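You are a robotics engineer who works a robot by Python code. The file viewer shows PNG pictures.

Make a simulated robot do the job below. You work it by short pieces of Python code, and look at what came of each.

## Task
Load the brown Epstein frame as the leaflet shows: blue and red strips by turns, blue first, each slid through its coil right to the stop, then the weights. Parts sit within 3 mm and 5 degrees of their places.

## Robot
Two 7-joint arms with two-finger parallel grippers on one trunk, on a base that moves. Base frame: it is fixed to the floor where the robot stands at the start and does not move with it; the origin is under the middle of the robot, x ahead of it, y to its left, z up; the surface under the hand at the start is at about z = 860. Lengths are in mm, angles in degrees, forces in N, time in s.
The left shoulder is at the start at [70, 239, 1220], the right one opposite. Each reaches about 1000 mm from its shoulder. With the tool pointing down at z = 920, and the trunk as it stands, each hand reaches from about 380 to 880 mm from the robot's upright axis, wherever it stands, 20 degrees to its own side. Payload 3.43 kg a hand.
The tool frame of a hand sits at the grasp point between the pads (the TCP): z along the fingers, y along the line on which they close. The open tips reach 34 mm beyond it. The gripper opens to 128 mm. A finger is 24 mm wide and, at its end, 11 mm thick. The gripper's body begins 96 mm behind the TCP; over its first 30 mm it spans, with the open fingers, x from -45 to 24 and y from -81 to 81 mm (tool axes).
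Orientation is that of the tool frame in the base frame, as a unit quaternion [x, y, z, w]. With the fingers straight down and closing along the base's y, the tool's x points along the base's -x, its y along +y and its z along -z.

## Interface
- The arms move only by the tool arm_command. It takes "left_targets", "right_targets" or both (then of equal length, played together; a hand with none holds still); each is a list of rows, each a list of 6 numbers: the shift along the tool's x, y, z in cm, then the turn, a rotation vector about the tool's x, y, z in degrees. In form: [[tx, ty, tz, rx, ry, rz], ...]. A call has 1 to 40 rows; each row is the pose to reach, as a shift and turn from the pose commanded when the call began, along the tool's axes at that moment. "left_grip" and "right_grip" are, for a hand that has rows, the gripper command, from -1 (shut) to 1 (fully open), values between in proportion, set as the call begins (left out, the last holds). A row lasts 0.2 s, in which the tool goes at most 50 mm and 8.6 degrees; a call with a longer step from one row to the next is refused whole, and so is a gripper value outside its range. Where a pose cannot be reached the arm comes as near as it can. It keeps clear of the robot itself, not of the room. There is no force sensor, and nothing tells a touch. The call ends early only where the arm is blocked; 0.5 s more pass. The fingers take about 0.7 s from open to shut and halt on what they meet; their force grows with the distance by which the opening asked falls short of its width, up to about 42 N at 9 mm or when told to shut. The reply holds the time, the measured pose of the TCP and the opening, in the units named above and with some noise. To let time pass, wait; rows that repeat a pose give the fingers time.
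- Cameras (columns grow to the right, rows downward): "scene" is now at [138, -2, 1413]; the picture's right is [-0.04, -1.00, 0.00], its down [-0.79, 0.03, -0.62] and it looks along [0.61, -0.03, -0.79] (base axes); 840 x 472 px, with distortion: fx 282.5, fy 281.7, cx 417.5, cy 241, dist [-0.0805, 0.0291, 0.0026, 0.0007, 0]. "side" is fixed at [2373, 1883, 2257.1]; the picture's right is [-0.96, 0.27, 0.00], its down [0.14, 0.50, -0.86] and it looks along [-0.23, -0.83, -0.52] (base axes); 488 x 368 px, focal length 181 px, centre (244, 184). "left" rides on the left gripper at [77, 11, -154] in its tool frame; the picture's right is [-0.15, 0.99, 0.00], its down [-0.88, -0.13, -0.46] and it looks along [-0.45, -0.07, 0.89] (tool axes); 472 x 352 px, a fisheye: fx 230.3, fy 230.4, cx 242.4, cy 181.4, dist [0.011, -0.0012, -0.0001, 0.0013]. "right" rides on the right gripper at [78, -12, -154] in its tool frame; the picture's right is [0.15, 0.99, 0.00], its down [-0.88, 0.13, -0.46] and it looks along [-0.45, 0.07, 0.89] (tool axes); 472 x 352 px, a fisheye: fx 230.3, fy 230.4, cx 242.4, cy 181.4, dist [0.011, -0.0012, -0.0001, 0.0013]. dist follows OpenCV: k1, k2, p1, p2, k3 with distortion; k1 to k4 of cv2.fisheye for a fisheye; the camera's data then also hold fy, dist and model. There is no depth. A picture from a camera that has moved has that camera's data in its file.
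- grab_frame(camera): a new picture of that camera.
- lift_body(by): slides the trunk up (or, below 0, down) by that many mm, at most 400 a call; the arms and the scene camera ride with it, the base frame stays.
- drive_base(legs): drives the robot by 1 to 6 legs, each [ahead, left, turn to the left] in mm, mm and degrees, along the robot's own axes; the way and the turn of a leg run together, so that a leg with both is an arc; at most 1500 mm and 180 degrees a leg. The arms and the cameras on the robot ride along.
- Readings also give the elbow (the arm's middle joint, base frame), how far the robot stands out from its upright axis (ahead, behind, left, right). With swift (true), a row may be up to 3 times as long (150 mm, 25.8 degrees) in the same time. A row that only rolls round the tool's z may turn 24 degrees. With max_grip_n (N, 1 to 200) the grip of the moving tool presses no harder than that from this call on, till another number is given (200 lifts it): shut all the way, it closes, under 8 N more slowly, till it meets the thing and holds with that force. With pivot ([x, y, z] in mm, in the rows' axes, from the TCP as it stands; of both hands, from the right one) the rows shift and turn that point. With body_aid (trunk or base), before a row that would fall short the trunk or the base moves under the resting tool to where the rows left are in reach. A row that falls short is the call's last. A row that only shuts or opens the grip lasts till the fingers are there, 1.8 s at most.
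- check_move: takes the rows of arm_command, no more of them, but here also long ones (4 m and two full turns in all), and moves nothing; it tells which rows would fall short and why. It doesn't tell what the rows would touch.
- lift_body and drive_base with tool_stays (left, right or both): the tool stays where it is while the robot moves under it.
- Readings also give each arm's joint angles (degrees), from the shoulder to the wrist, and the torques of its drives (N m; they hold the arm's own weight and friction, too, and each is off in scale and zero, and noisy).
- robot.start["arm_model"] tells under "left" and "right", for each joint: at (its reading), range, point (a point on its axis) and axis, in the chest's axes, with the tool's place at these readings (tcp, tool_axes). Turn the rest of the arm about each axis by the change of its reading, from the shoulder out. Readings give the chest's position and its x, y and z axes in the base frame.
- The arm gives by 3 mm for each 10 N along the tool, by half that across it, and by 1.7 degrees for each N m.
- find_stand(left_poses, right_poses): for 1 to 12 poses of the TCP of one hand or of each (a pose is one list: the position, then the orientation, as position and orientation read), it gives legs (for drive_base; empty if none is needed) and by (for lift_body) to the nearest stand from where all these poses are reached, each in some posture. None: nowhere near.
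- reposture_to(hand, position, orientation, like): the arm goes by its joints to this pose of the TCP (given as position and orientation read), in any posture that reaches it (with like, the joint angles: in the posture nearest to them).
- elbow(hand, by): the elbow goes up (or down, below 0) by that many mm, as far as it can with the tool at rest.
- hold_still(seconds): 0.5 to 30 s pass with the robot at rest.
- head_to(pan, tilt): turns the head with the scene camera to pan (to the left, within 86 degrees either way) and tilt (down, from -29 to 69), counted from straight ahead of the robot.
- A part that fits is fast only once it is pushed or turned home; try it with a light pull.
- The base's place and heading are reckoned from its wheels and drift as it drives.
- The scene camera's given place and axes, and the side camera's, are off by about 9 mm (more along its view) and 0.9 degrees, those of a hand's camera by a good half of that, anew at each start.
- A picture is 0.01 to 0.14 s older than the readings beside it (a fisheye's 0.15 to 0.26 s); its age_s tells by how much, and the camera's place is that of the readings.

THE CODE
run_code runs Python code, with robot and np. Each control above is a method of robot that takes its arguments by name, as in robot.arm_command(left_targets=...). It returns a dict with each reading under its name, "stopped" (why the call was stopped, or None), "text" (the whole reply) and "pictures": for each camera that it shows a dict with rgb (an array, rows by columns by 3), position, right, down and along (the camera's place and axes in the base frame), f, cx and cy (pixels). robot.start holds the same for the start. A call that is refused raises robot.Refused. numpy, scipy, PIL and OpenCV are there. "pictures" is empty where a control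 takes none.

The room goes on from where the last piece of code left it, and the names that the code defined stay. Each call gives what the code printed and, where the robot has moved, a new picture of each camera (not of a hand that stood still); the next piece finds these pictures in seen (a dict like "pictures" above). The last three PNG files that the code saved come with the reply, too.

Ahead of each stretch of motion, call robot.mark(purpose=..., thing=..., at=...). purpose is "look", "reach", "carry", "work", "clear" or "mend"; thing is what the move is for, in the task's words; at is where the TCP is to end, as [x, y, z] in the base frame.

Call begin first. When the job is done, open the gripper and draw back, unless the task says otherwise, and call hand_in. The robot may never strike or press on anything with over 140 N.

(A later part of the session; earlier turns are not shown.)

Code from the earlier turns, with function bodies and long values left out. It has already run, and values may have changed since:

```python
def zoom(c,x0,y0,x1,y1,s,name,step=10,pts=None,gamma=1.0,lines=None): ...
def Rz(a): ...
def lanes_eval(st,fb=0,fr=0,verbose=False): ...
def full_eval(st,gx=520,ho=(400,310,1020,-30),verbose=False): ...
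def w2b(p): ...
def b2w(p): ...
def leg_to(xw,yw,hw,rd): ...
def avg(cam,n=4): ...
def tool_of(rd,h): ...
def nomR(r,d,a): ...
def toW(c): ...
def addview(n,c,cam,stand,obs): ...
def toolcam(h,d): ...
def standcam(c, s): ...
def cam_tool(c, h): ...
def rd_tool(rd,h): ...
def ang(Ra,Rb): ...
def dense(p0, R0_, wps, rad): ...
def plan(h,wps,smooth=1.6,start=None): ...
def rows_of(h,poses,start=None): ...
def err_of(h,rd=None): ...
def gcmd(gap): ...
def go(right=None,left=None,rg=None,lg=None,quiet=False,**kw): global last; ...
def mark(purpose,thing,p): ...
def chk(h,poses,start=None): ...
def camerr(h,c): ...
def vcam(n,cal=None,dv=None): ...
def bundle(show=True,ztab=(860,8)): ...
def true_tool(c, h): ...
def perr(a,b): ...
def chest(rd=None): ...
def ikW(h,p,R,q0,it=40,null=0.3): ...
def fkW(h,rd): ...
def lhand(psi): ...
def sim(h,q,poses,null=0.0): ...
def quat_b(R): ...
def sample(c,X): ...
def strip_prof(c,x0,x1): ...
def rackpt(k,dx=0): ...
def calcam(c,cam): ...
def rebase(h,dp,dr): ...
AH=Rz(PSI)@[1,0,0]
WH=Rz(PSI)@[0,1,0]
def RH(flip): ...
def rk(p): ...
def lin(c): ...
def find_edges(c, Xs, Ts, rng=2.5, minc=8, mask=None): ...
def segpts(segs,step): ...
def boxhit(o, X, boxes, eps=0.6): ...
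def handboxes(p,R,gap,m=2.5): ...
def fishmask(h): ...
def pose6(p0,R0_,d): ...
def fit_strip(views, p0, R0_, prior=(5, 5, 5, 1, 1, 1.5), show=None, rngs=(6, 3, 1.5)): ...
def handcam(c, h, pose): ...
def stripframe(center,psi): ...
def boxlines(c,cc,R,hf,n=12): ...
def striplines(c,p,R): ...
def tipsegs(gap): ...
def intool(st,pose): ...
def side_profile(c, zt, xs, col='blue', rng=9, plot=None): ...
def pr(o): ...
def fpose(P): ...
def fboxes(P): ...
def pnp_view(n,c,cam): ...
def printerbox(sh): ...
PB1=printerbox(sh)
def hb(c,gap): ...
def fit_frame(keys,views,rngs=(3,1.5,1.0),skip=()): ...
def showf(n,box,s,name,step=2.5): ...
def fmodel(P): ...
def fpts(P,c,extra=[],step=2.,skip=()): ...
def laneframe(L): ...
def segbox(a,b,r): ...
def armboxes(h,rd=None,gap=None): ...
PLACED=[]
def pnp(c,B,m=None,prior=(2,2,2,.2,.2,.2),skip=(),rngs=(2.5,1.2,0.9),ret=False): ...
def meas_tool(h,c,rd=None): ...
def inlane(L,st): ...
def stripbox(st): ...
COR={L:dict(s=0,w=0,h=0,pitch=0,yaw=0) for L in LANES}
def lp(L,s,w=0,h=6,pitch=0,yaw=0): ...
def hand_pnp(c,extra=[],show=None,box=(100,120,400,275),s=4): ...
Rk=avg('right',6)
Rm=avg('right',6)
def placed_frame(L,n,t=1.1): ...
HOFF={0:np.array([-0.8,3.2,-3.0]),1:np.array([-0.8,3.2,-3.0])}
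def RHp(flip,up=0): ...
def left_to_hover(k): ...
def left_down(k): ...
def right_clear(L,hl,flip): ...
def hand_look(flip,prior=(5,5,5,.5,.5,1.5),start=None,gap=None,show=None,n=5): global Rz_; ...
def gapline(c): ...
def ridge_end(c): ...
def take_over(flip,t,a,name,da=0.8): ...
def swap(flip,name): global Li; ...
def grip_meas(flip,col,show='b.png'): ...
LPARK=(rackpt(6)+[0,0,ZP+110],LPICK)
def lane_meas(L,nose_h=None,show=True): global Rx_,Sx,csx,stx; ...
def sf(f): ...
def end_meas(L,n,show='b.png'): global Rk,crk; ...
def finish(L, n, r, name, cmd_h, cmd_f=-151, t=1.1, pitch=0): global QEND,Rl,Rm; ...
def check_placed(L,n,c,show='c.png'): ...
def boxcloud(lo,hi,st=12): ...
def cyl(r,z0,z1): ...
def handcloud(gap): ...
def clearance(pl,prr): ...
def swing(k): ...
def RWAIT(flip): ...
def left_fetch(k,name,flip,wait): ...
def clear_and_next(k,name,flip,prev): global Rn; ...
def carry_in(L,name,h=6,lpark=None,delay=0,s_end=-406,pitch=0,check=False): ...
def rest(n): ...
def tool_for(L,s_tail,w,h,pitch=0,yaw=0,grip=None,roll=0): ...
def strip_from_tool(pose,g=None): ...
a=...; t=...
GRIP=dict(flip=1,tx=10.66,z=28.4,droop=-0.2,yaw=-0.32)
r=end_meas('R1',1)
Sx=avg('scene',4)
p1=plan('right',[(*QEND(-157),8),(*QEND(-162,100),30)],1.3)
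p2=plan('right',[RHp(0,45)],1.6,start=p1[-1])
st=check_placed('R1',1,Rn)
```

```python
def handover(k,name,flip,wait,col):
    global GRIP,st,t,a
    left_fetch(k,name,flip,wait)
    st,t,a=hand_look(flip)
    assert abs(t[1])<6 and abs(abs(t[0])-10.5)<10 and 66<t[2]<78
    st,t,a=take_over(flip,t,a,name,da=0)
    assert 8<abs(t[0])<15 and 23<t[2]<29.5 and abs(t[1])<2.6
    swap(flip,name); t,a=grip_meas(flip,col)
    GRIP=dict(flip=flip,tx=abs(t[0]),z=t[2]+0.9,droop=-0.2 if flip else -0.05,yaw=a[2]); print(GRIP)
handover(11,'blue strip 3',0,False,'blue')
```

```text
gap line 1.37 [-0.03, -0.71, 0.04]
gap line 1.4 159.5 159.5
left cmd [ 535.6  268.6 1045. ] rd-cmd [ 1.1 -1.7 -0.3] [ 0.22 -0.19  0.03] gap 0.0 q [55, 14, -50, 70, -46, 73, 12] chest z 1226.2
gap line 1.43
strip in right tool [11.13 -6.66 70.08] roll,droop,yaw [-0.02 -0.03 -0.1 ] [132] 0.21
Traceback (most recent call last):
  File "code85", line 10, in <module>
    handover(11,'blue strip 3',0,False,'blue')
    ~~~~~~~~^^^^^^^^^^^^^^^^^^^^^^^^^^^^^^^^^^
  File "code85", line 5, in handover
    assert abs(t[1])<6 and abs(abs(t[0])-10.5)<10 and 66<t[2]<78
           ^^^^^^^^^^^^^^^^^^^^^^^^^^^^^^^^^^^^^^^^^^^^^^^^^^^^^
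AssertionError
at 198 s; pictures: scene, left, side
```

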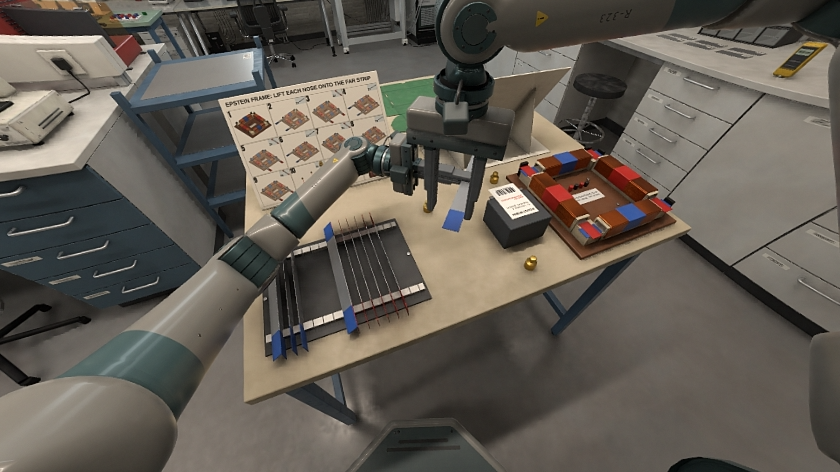

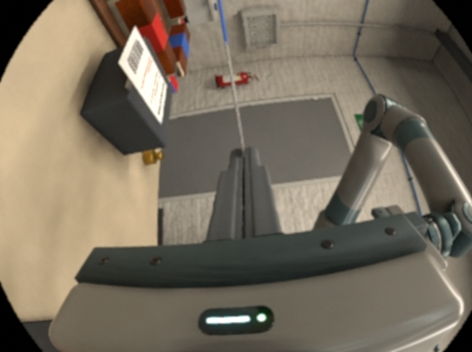

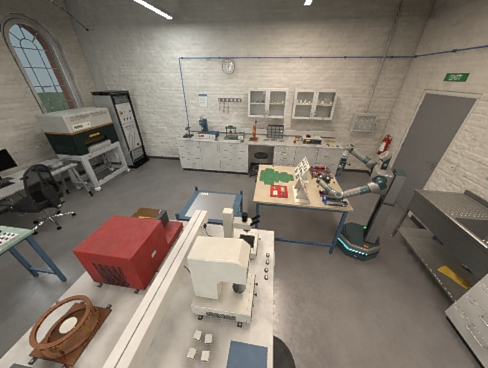

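```python
st,t,a=hand_look(0,start=st,show='b.png'); print(camerr('right',Rz_)); print(HOFF)
```

```text
strip in right tool [11.15 -6.67 70.04] roll,droop,yaw [-0.03 -0.04 -0.1 ] [132] 0.19
(array([ 3.08, -2.06, -0.86]), array([ 0.452, -0.136, -0.167]))
{0: array([-0.8,  3.2, -3. ]), 1: array([-0.8,  3.2, -3. ])}
at 198 s; pictures: b.png
```

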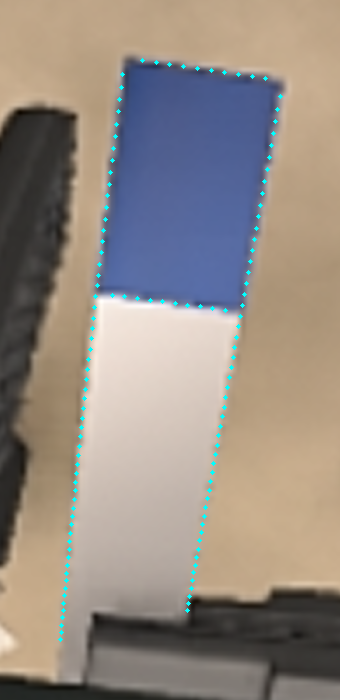

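```python
def take_over(flip,t,a,name,da=0):
    sg=-1 if flip else 1
    p,R=RHp(flip,0); p=p+AH*(10.5-sg*t[0]+da)+WH*sg*t[1]+[0,0,np.clip(72-t[2],-3,3)*0.7]; R=Rz(0.7*a[2])@R
    mark('reach',name+', by its edges',p)
    go(right=plan('right',[(p,R,16)],1.3))
    st,t,a=hand_look(flip)
    return st,t,a
def hand2(name,flip,col):
    global GRIP,st,t,a
    assert abs(t[1])<8.5 and abs(abs(t[0])-10.5)<10 and 66<t[2]<78
    st,t,a=take_over(flip,t,a,name,da=0)
    assert 8<abs(t[0])<15 and 23<t[2]<29.5 and abs(t[1])<2.6
    swap(flip,name); t,a=grip_meas(flip,col)
    GRIP=dict(flip=flip,tx=abs(t[0]),z=t[2]+0.9,droop=-0.2 if flip else -0.05,yaw=a[2]); print(GRIP)
def handover(k,name,flip,wait,col):
    global GRIP,st,t,a
    left_fetch(k,name,flip,wait)
    st,t,a=hand_look(flip)
    hand2(name,flip,col)
hand2('blue strip 3',0,'blue')
```

```text
right cmd [ 411.   337.  1070.4] rd-cmd [0.6 1.4 0.2] [ 0.45 -0.06 -0.11] gap 52.4 q [112, 25, -102, 119, -74, 78, -68] chest z 1226.2
strip in right tool [ 8.57  1.26 26.38] roll,droop,yaw [-0.   -0.09  0.07] [102] 0.18
gap 28.9
strip in right tool [ 8.95 -0.14 25.06] roll,droop,yaw [ 0.   -0.06  0.08] [49] 0.19
[(110.0, -1.42, 27.0), (120.0, -1.45, 29.0), (130.0, -1.49, 28.0), (140.0, -1.55, 27.0), (-118.0, -1.11, 13.0), (-124.0, -0.94, 10.0)]
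raw droop in left view 0.11 (array([0.01, 0.47, 0.41]), array([ 0.122, -0.088,  0.063])) (array([ 1.39,  0.61, -0.84]), array([ 0.499,  0.099, -0.284]))
{'flip': 0, 'tx': np.float64(8.94554200073903), 'z': np.float64(25.956872493867564), 'droop': -0.05, 'yaw': np.float64(0.07736544613560059)}
at 203 s; pictures: scene, right, left, side, b.png
```

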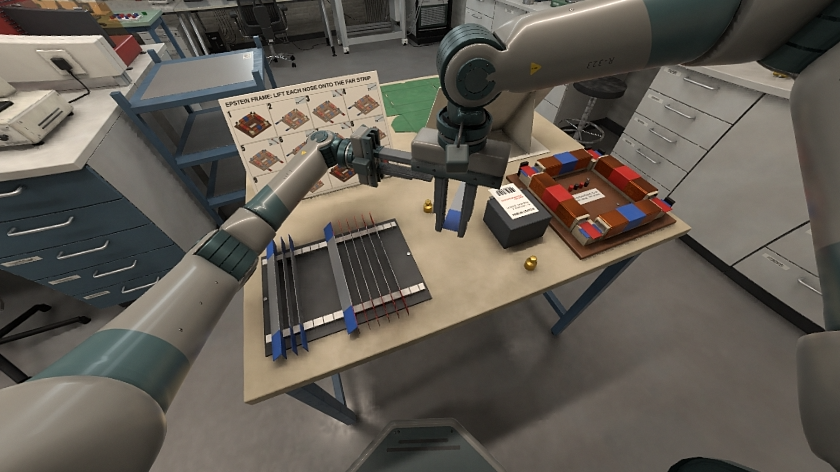

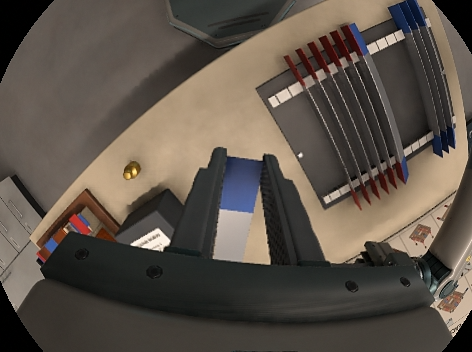

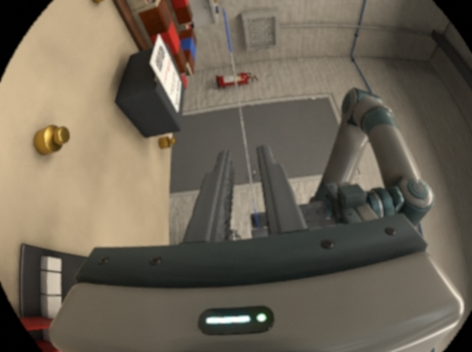

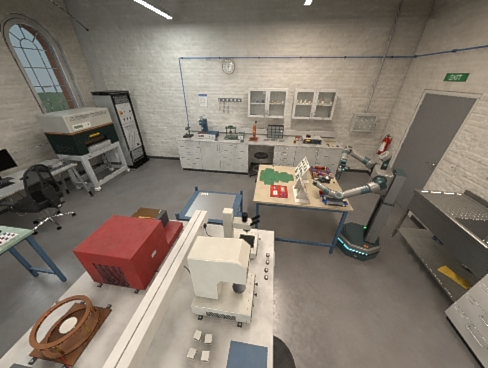

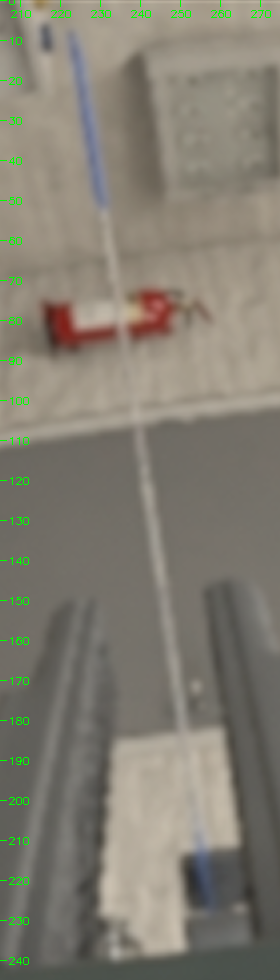

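```python
carry_in('B0','blue strip 3',rest(2)+2.3,pitch=-0.9,s_end=-404)
r=lane_meas('B0',rest(2))
```

```text
right cmd [385.6 229.6 933.4] rd-cmd [1.7 0.7 0.2] [-0.08  0.06 -0.05] gap 28.9 q [103, 38, -117, 124, -92, 68, -26] chest z 1227.1
readings {'tail': [-401.5, 0.07, 6.38], 'nose': [-101.5, 0.76, 5.1], 'roll': -0.06}
scene    {'tail': [-402.06, -1.22, 6.3], 'nose': [-102.06, -0.61, 4.48], 'roll': -0.06} [106] 0.06 (402, 0.17, [0.35, 0.9, 0.72, 0.07, 0.05, -0.04])
   along the sight line, per mm of height: ds -1.11 dw -0.52
   nose if resting [-100.14, 0.29, 2.75]
at 207 s; pictures: scene, right, side, a.png
```

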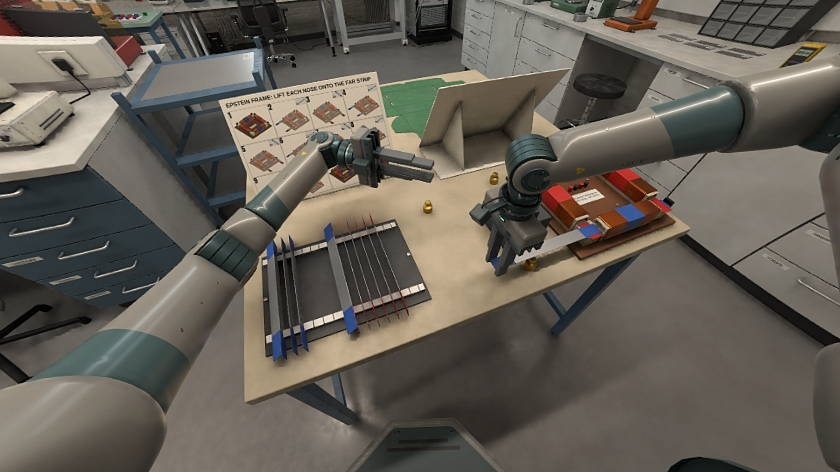

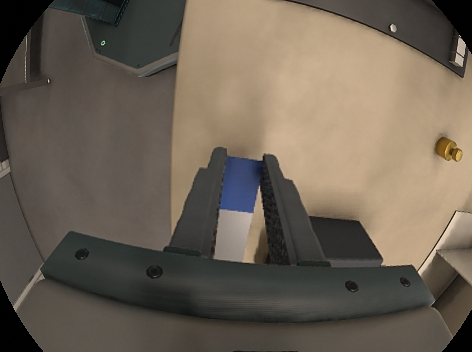

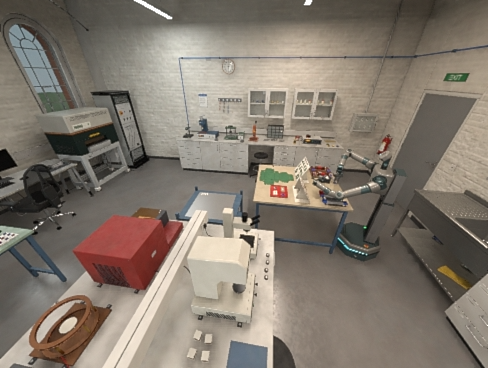

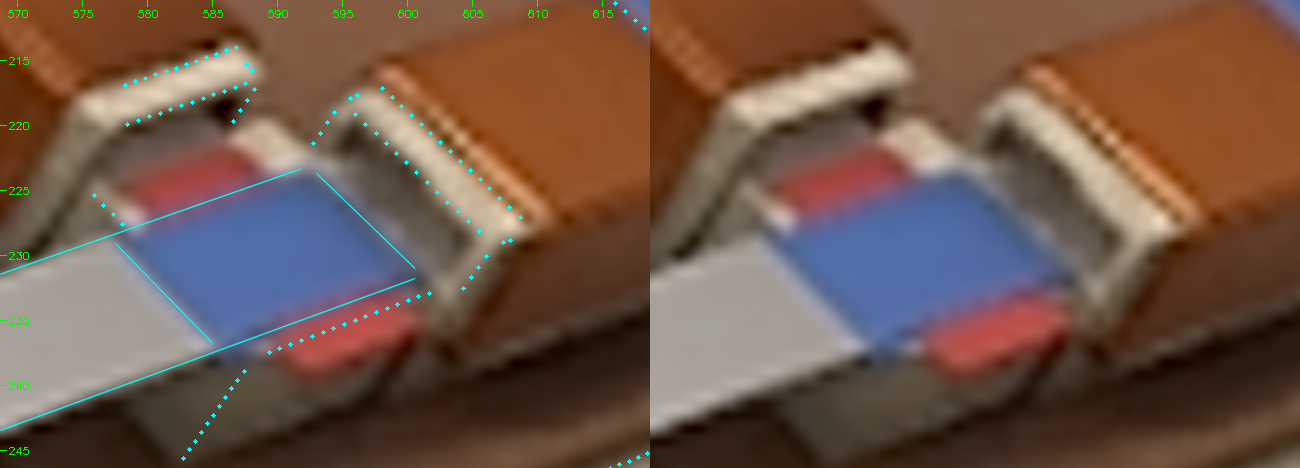

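```python
def enter(L,n,name,h,pitch,s=-385):
    mark('work',name+', slide through its coil',lp(L,sf(-151),0,h,0)[0])
    go(right=plan('right',[(*lp(L,s,0,h,pitch),4.5)],1))
    r=lane_meas(L); 
    assert r['nose'][0]>-89 and r['tail'][0]>-389
    return r
def through(L,n,h,pitch,w=0,h0=None):
    h0=h if h0 is None else h0
    go(right=plan('right',[(*lp(L,-340,0,h0,pitch-0.35),14),(*lp(L,-260,w*.6,h,pitch),20),(*lp(L,-200,w,h,pitch),16),(*lp(L,sf(-151),w,h,pitch),9)],1.5))
    return end_meas(L,n)
r=enter('B0',2,'blue strip 3',5.05,-0.8)
r=through('B0',2,5.5,0.1)
Sx=avg('scene',4); zoom(Sx,630,185,690,225,14,'a.png',gamma=0.8,step=0)
```

```text
right cmd [385.9 210.7 933.4] rd-cmd [ 0.8 -0.4 -1. ] [ 0.02  0.07 -0.05] gap 28.9 q [104, 40, -118, 123, -91, 68, -29] chest z 1227.1
readings {'tail': [-382.0, -0.4, 5.35], 'nose': [-82.0, 0.3, 3.96], 'roll': -0.06}
scene    {'tail': [-382.05, -0.79, 5.34], 'nose': [-82.06, -0.23, 4.18], 'roll': -0.06} [84] 0.05 (357, 0.19, [0.07, 0.69, 0.47, 0.08, 0.05, -0.03])
   along the sight line, per mm of height: ds -1.15 dw -0.52
right cmd [390.4  -1.9 934. ] rd-cmd [ 1.4  0.9 -0.4] [ 0.44 -0.02 -0.21] gap 28.9 q [106, 58, -122, 106, -87, 71, -65] chest z 1228.3
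(401, 0.15, [0.47, -3.22, 0.4, 0.16, 0.03, 0.04]) (array([ 1.45,  3.43, -3.25]), array([ 0.6 , -0.03, -0.17])) {'tail': [-173.62, 0.57, 3.65], 'nose': [126.38, 0.28, 3.92], 'roll': 0.04}
at 211 s; pictures: scene, right, side, b.png, a.png
```

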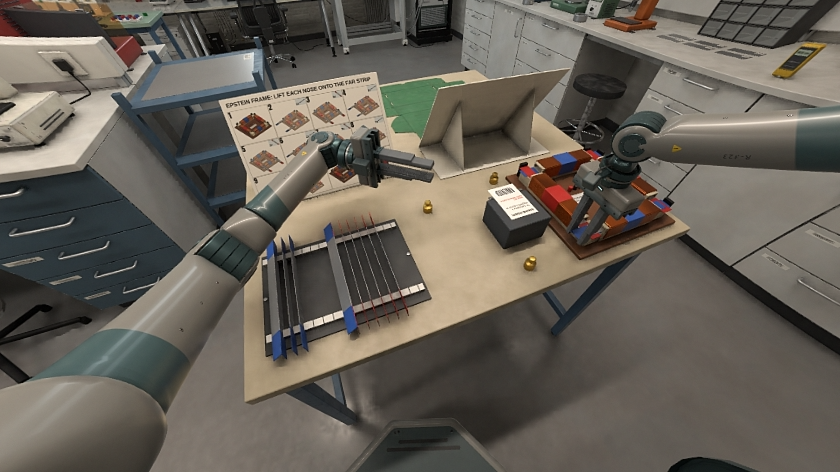

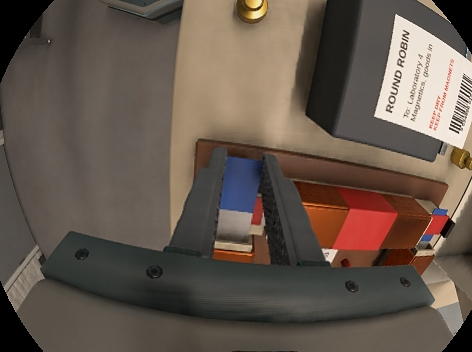

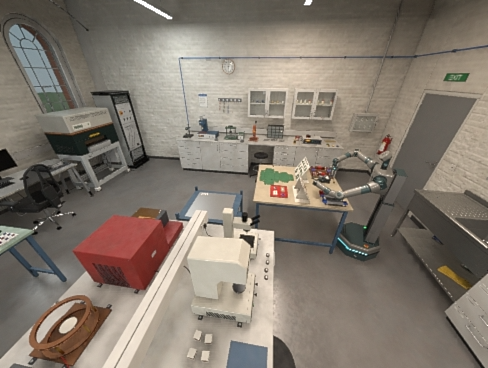

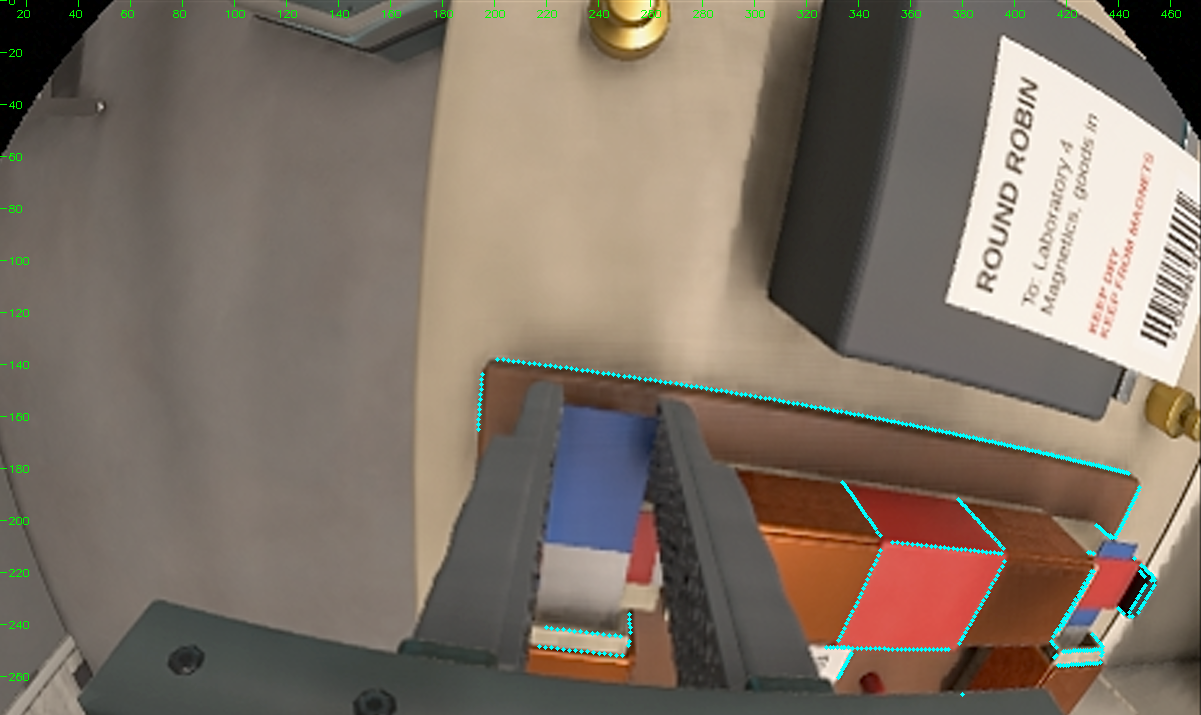

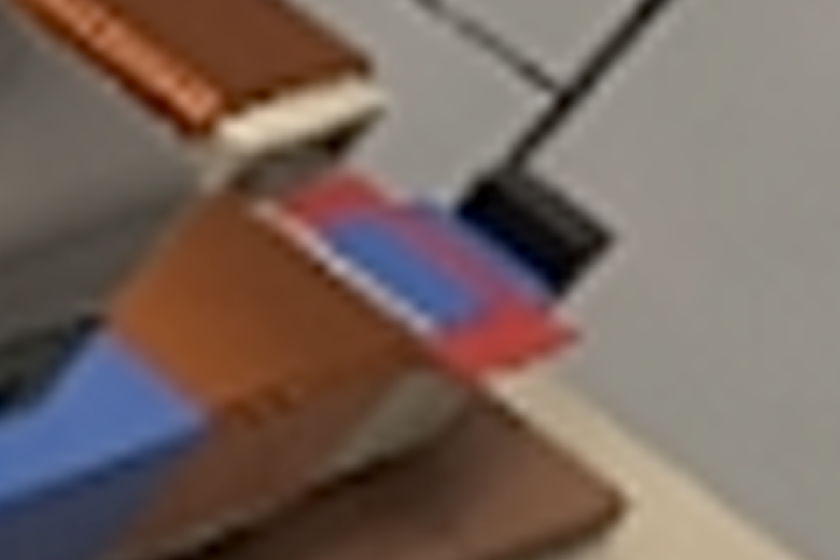

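```python
EL=[('R1',1,5,0.75,3.06,3.53,-0.94,-1.72),('B0',2,5.5,0.1,3.65,3.92,0.57,0.28)]
q=finish('B0',2,r,'blue strip 3',5.5,pitch=0.1)
Sx=avg('scene',4); zoom(Sx,630,185,690,225,14,'a.png',gamma=0.8,step=0)
```

```text
ds -1.67 dw -0.57 hl 5.6
right cmd [389.9  -7.4 934.1] rd-cmd [1.2 7.  0.6] [0.6  0.02 0.32] gap 3.7 q [105, 58, -120, 106, -87, 71, -65] chest z 1228.3
[20.02, -3.3, 7.89, -3.78, -1.84, 1.12, 0.0]
finger front at s = -150.02 (429, 0.15)
at 216 s; pictures: scene, right, side, a.png
```

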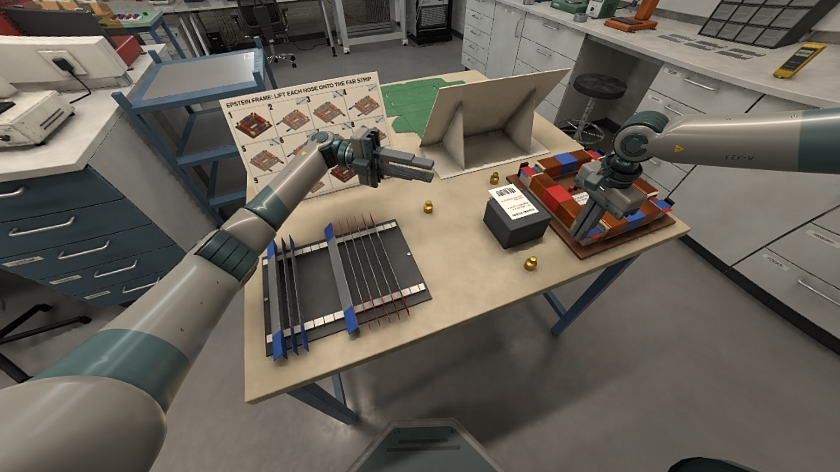

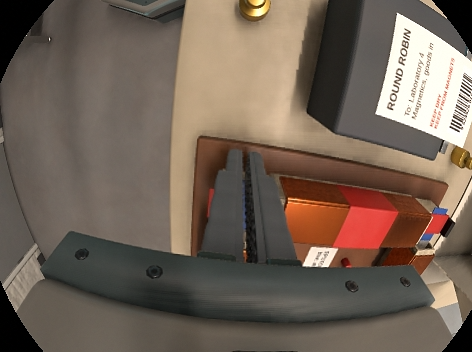

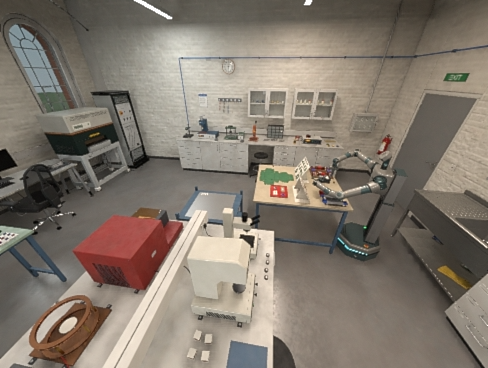

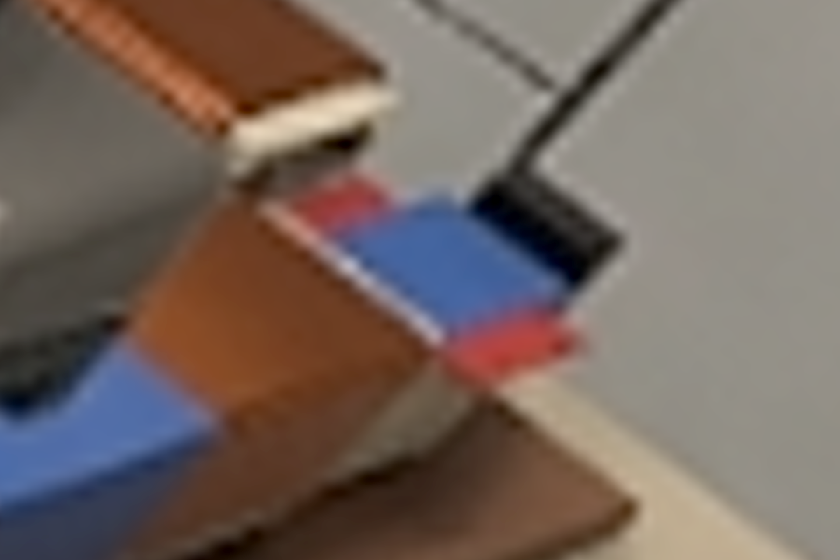

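```python
BA=armboxes('right')+armboxes('left')+PB1
cs2,info=pnp(calcam(Sx,'scene'),BA+PLACED,ret=True); print(info)
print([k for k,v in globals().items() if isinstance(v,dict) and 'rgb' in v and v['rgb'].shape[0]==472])
import cv2
def shift(A,B,x0,y0,x1,y1):
    a=cv2.cvtColor(A['rgb'].astype(np.float32),cv2.COLOR_RGB2GRAY); b=cv2.cvtColor(B['rgb'].astype(np.float32),cv2.COLOR_RGB2GRAY)
    W_=np.array([[1,0,x0],[0,1,y0]],np.float32)
    try: cc,W_=cv2.findTransformECC(a[y0:y1,x0:x1].copy(),b,W_,cv2.MOTION_TRANSLATION,(3,100,1e-6),None,1)
    except Exception as e: return None
    return (round(float(W_[0,2]-x0),2),round(float(W_[1,2]-y0),2),round(cc,3))
for nm,b in dict(plate=(190,128,225,148),printer=(298,60,345,140),w1=(232,0,275,28),coil=(325,185,400,245),tableedge=(160,20,195,130)).items(): print(nm,shift(Rk,Rm,*b))
```

```text
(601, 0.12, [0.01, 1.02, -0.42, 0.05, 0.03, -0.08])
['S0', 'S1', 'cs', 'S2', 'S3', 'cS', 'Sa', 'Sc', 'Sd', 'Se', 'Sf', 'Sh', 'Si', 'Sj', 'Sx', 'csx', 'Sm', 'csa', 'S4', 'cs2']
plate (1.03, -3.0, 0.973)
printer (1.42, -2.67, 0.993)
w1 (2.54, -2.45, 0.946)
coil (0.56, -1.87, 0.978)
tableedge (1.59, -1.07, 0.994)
at 216 s; pictures: none, as the robot has not moved
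```

```python
clear_and_next(12,'blue strip 4',0,'blue strip 3')
st=check_placed('B0',2,Rn); PLACED.append(stripbox(placed_frame('B0',2)))
```

```text
right cmd [ 415.7  341.7 1114. ] rd-cmd [ 1.2 -1.9  0.6] [ 0.21 -0.14  0.08] gap 51.5 q [118, 25, -103, 116, -68, 78, -72] chest z 1226.1
left cmd [502.9 656.9 900.5] rd-cmd [ 1.9 -0.6 -0.3] [-0.06 -0.25 -0.19] gap 8.0 q [71, 56, -82, 128, -104, 90, 90] chest z 1226.1
placed B0 2 {'tail': [-149.67, -1.4, 2.75], 'nose': [150.33, -1.21, 2.75], 'roll': -0.0} [63] 0.19 (561, 0.12)
at 223 s; pictures: scene, right, left, side, c.png
```

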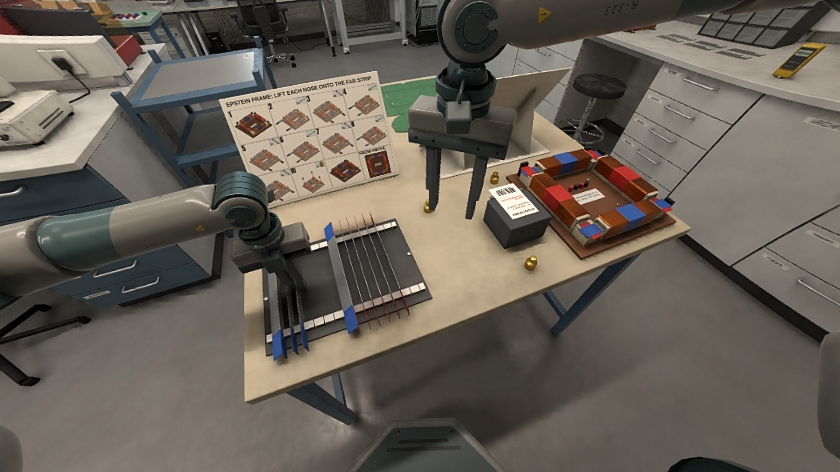

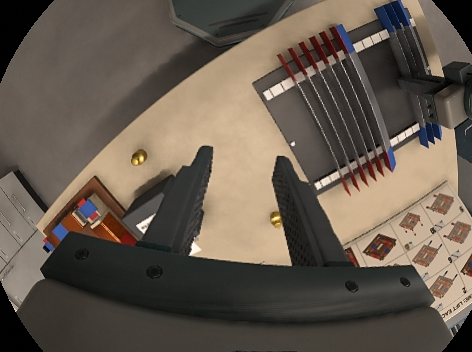

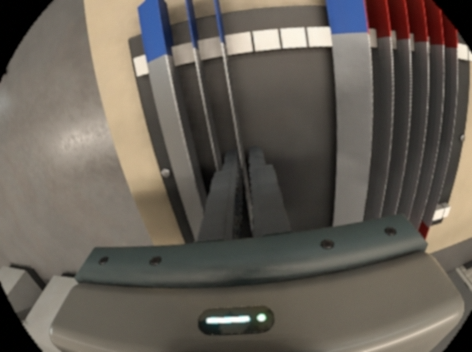

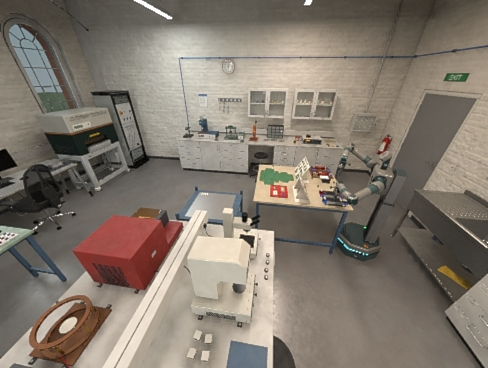

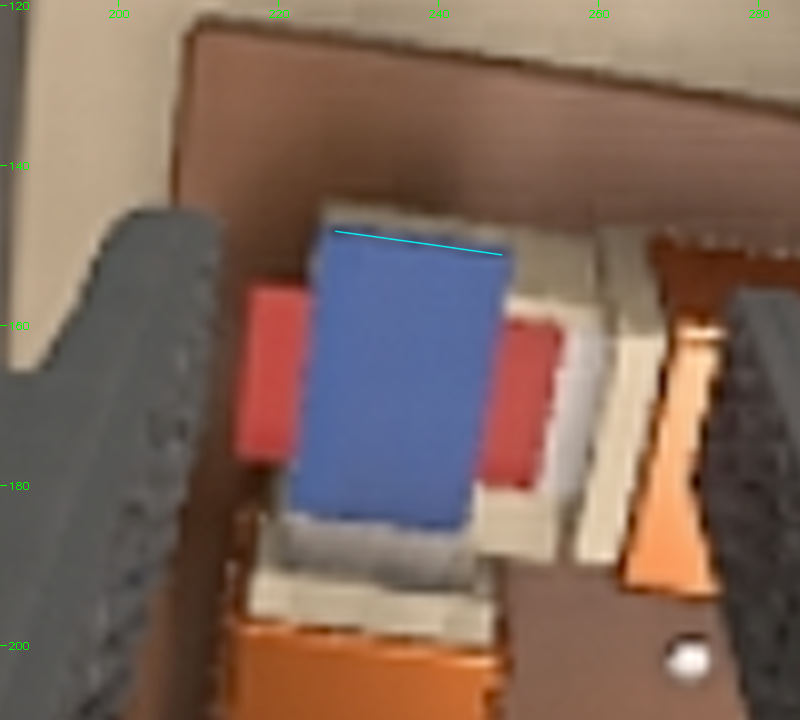

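```python
handover(12,'blue strip 4',0,False,'blue')
```

```text
gap line 1.4 [0.09, -0.71, 0.03]
gap line 1.35 160.5 161.5
left cmd [ 535.6  268.6 1045. ] rd-cmd [-0.3 -2.5  0.2] [ 0.16 -0.02 -0.01] gap 0.0 q [55, 14, -48, 69, -48, 74, 13] chest z 1226.7
gap line 1.42
strip in right tool [12.6   1.63 72.14] roll,droop,yaw [-0.01  0.   -0.26] [128] 0.17
right cmd [ 415.2  344.3 1068.9] rd-cmd [ 1.6 -0.8  2.3] [ 0.21 -0.14  0.16] gap 51.5 q [114, 24, -105, 118, -73, 75, -69] chest z 1226.7
strip in right tool [ 8.15 -1.51 26.88] roll,droop,yaw [-0.01 -0.06  0.11] [101] 0.18
gap 29.2
strip in right tool [ 8.25  0.05 26.16] roll,droop,yaw [ 0.01  0.03 -0.69] [50] 0.19
[(110.0, -2.16, 27.0), (120.0, -2.19, 29.0), (130.0, -2.17, 30.0), (140.0, -2.24, 29.0), (-118.0, -1.5, 19.0), (-124.0, -1.54, 17.0)]
raw droop in left view 0.16 (array([-1.89, -1.33,  1.14]), array([ 0.341, -0.091,  0.061])) (array([ 3.43, -0.3 ,  0.71]), array([0.407, 0.083, 0.183]))
{'flip': 0, 'tx': np.float64(8.251914532699857), 'z': np.float64(27.062265817082924), 'droop': -0.05, 'yaw': np.float64(-0.6925276262482805)}
at 235 s; pictures: scene, right, left, side, b.png
```

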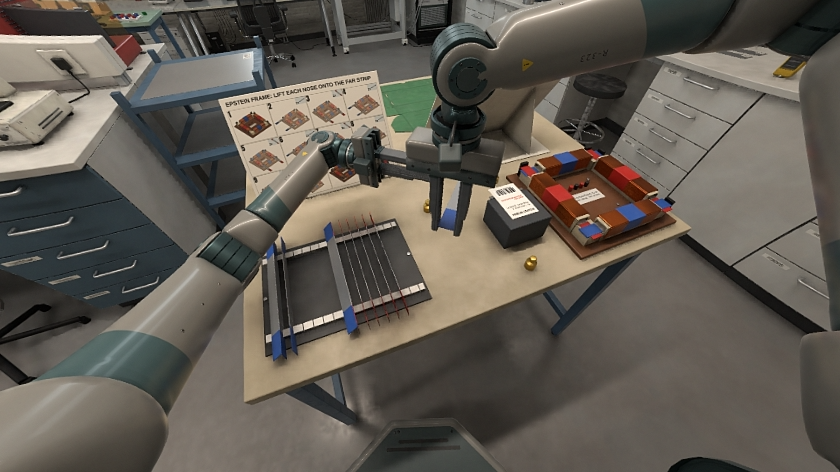

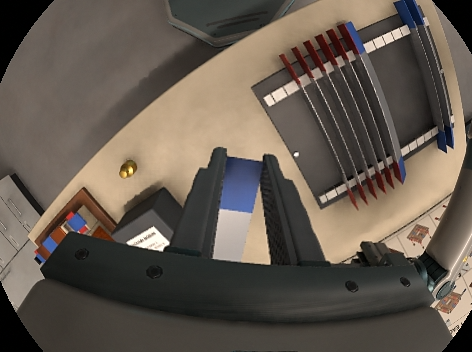

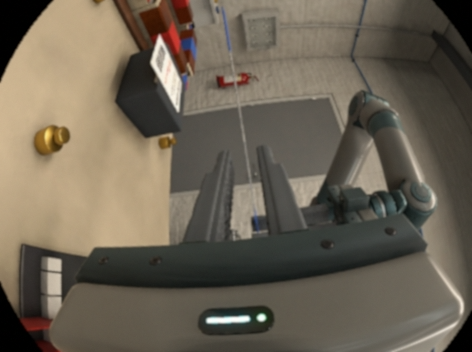

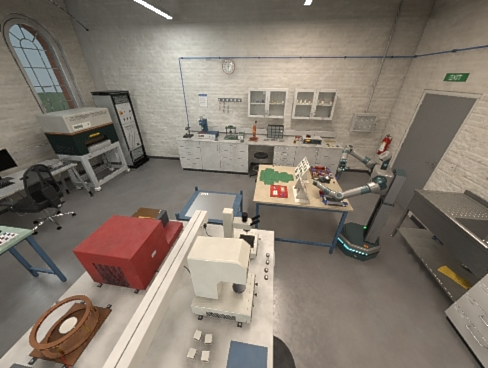

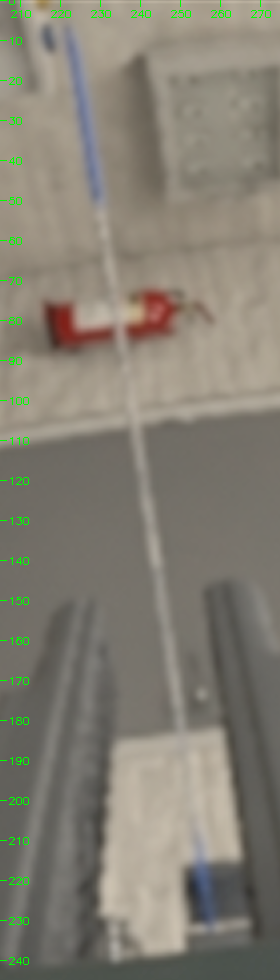

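```python
GRIP['yaw']=-0.5
carry_in('B1','blue strip 4',rest(2)+2.3,lpark=LPARK,delay=4,pitch=-0.9,s_end=-405)
r=lane_meas('B1',rest(2))
```

```text
right cmd [636.3 236.6 934.5] rd-cmd [0.6 0.6 0.1] [-0.24  0.03  0.02] gap 29.2 q [97, 14, -114, 68, -74, 72, -60] chest z 1228.4
left cmd [ 505.3  530.9 1010.5] rd-cmd [ 3.  -0.7 -0.8] [ 0.03 -0.11 -0.08] gap 21.7 q [86, 38, -81, 120, -90, 97, 102] chest z 1228.4
readings {'tail': [-402.04, -0.26, 5.79], 'nose': [-102.04, -2.23, 5.29], 'roll': -0.03}
scene    {'tail': [-402.3, -0.18, 3.56], 'nose': [-102.3, -1.82, 3.27], 'roll': 0.87} [235] 0.1 (734, 0.13, [0.27, 0.49, -0.14, 0.04, 0.01, -0.0])
   along the sight line, per mm of height: ds -1.11 dw -1.00
   nose if resting [-101.72, -1.3, 2.75]
at 240 s; pictures: scene, right, left, side, a.png
```

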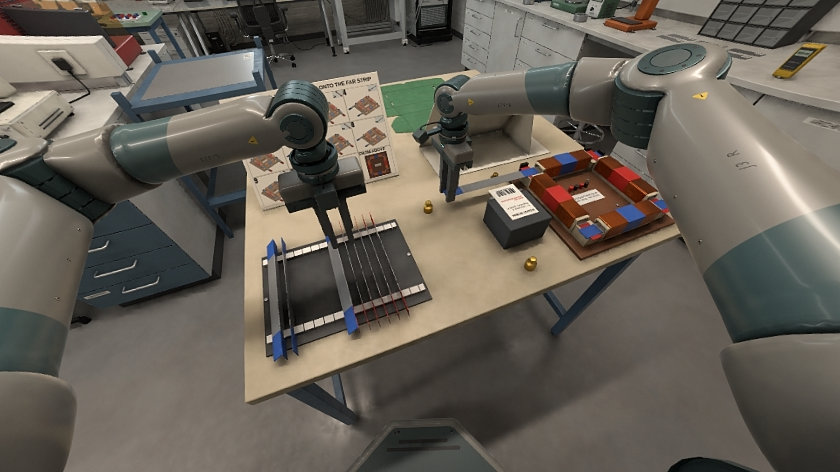

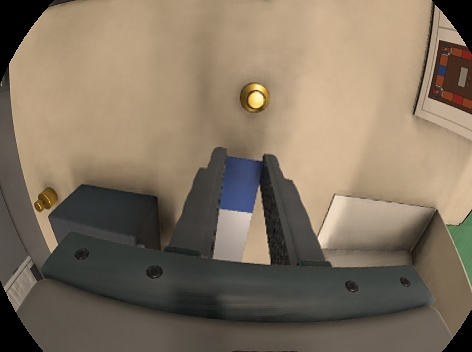

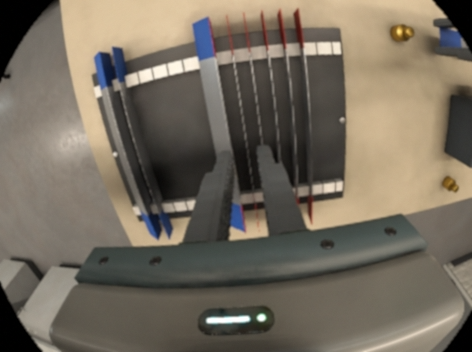

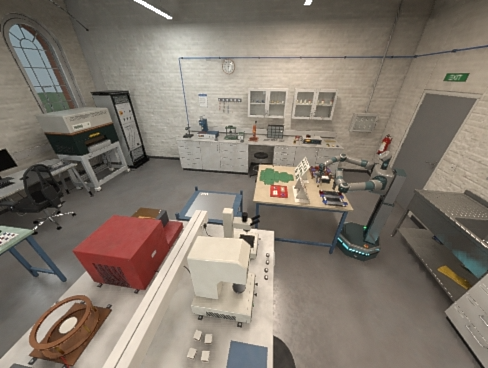

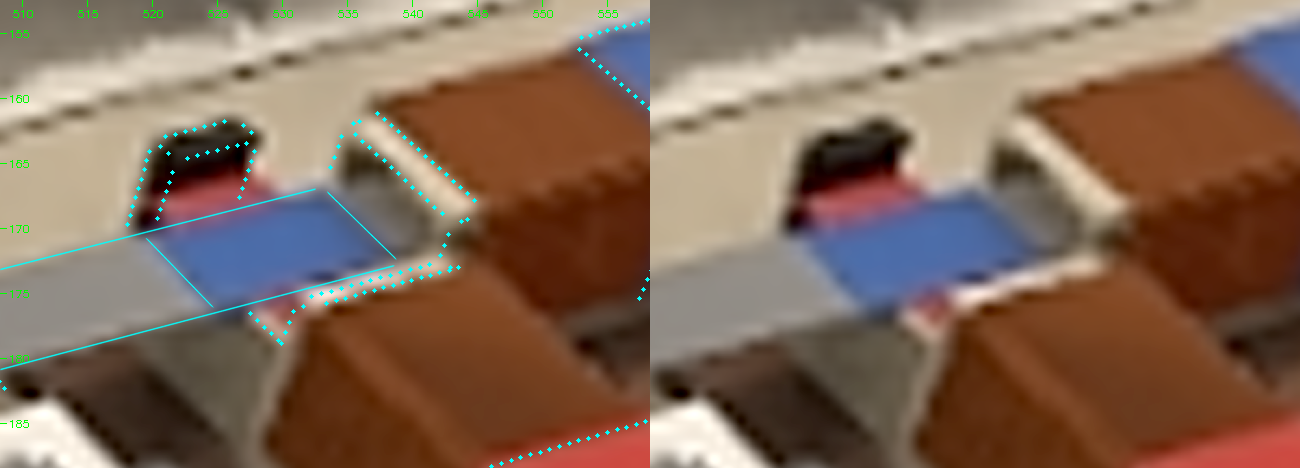

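```python
COR['B1']['yaw']+=0.3
go(right=plan('right',[(*lp('B1',-402,0,4.8,-1.35),3)],1))
r=lane_meas('B1',rest(2))
```

```text
right cmd [636.4 233.3 934.2] rd-cmd [ 1.8  0.3 -1.4] [-0.57  0.21 -0.28] gap 29.2 q [97, 14, -114, 68, -74, 72, -61] chest z 1228.4
readings {'tail': [-399.3, 0.16, 4.1], 'nose': [-99.3, -0.63, 2.5], 'roll': -0.26}
scene    {'tail': [-400.31, -1.39, 4.02], 'nose': [-100.31, -0.16, 3.0], 'roll': 1.34} [232] 0.11 (734, 0.13, [0.3, 0.64, -0.06, 0.05, 0.02, -0.0])
   along the sight line, per mm of height: ds -1.11 dw -1.01
   nose if resting [-100.03, 0.09, 2.75]
at 241 s; pictures: scene, side, a.png
```

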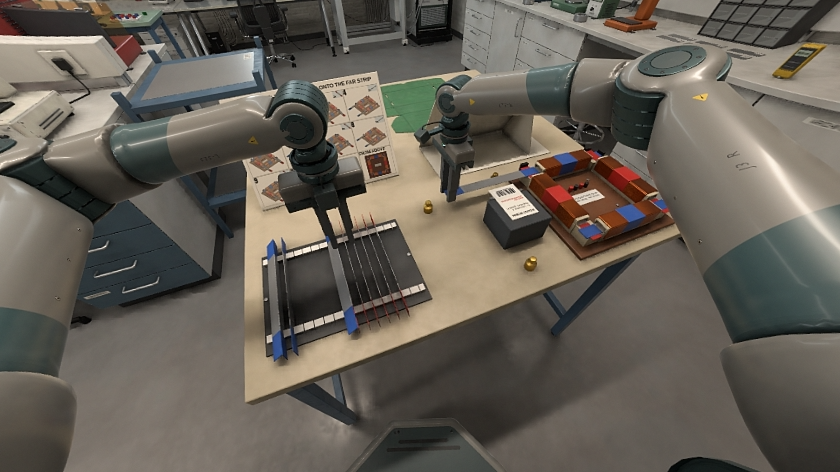

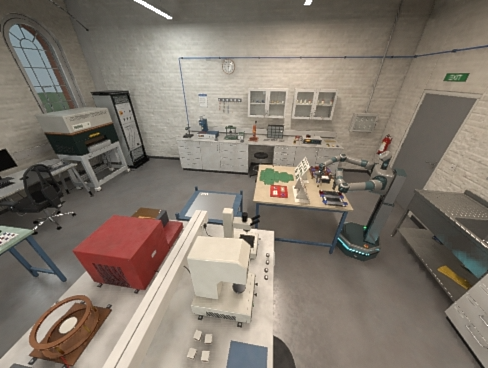

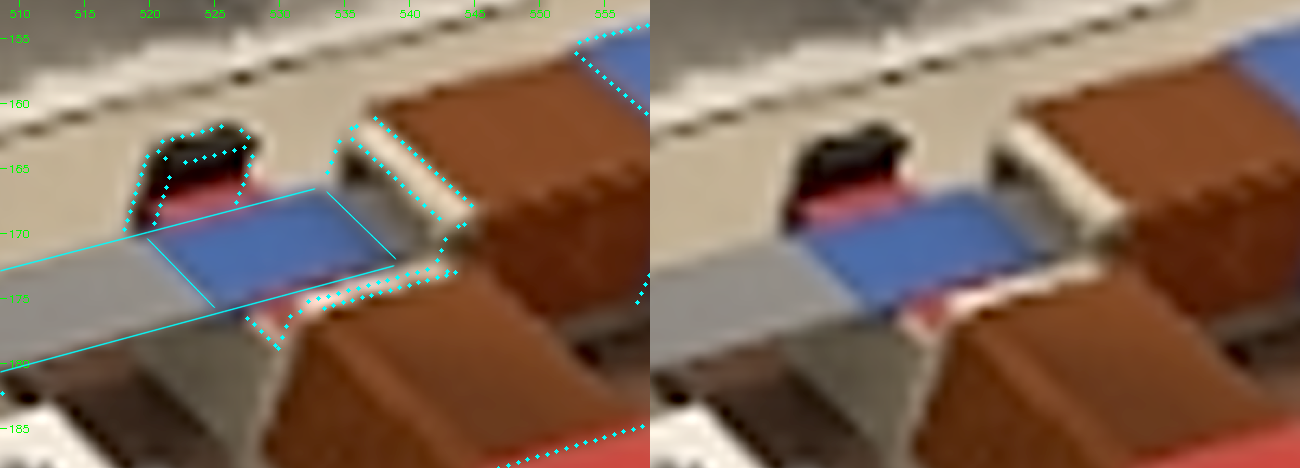

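```python
r=enter('B1',2,'blue strip 4',5.0,-1.0)
r=through('B1',2,6.3,0.3,w=-1.0)
Sx=avg('scene',4); zoom(Sx,570,135,630,175,14,'a.png',gamma=0.8,step=0)
```

```text
right cmd [636.8 216.5 934.4] rd-cmd [ 2.2 -0.4 -0.9] [ 0.09  0.29 -0.28] gap 29.2 q [97, 16, -114, 67, -74, 72, -63] chest z 1228.4
readings {'tail': [-381.98, 0.81, 5.24], 'nose': [-81.99, -0.1, 2.18], 'roll': -0.25}
scene    {'tail': [-381.89, 0.75, 2.3], 'nose': [-81.89, 0.08, 3.27], 'roll': 1.86} [211] 0.13 (770, 0.12, [0.35, 0.75, -0.1, 0.06, 0.01, 0.0])
   along the sight line, per mm of height: ds -1.15 dw -1.01
right cmd [640.2   3.4 935.9] rd-cmd [ 1.1 -0.  -1.3] [ 0.61  0.14 -0.38] gap 29.2 q [93, 23, -111, 44, -74, 78, -91] chest z 1228.5
(396, 0.16, [1.73, -3.73, -0.51, 0.26, 0.02, -0.07]) (array([ 2.28,  4.64, -2.94]), array([ 0.83,  0.19, -0.3 ])) {'tail': [-174.24, 1.14, 4.78], 'nose': [125.76, -0.28, 4.84], 'roll': -0.16}
at 246 s; pictures: scene, right, side, b.png, a.png
```

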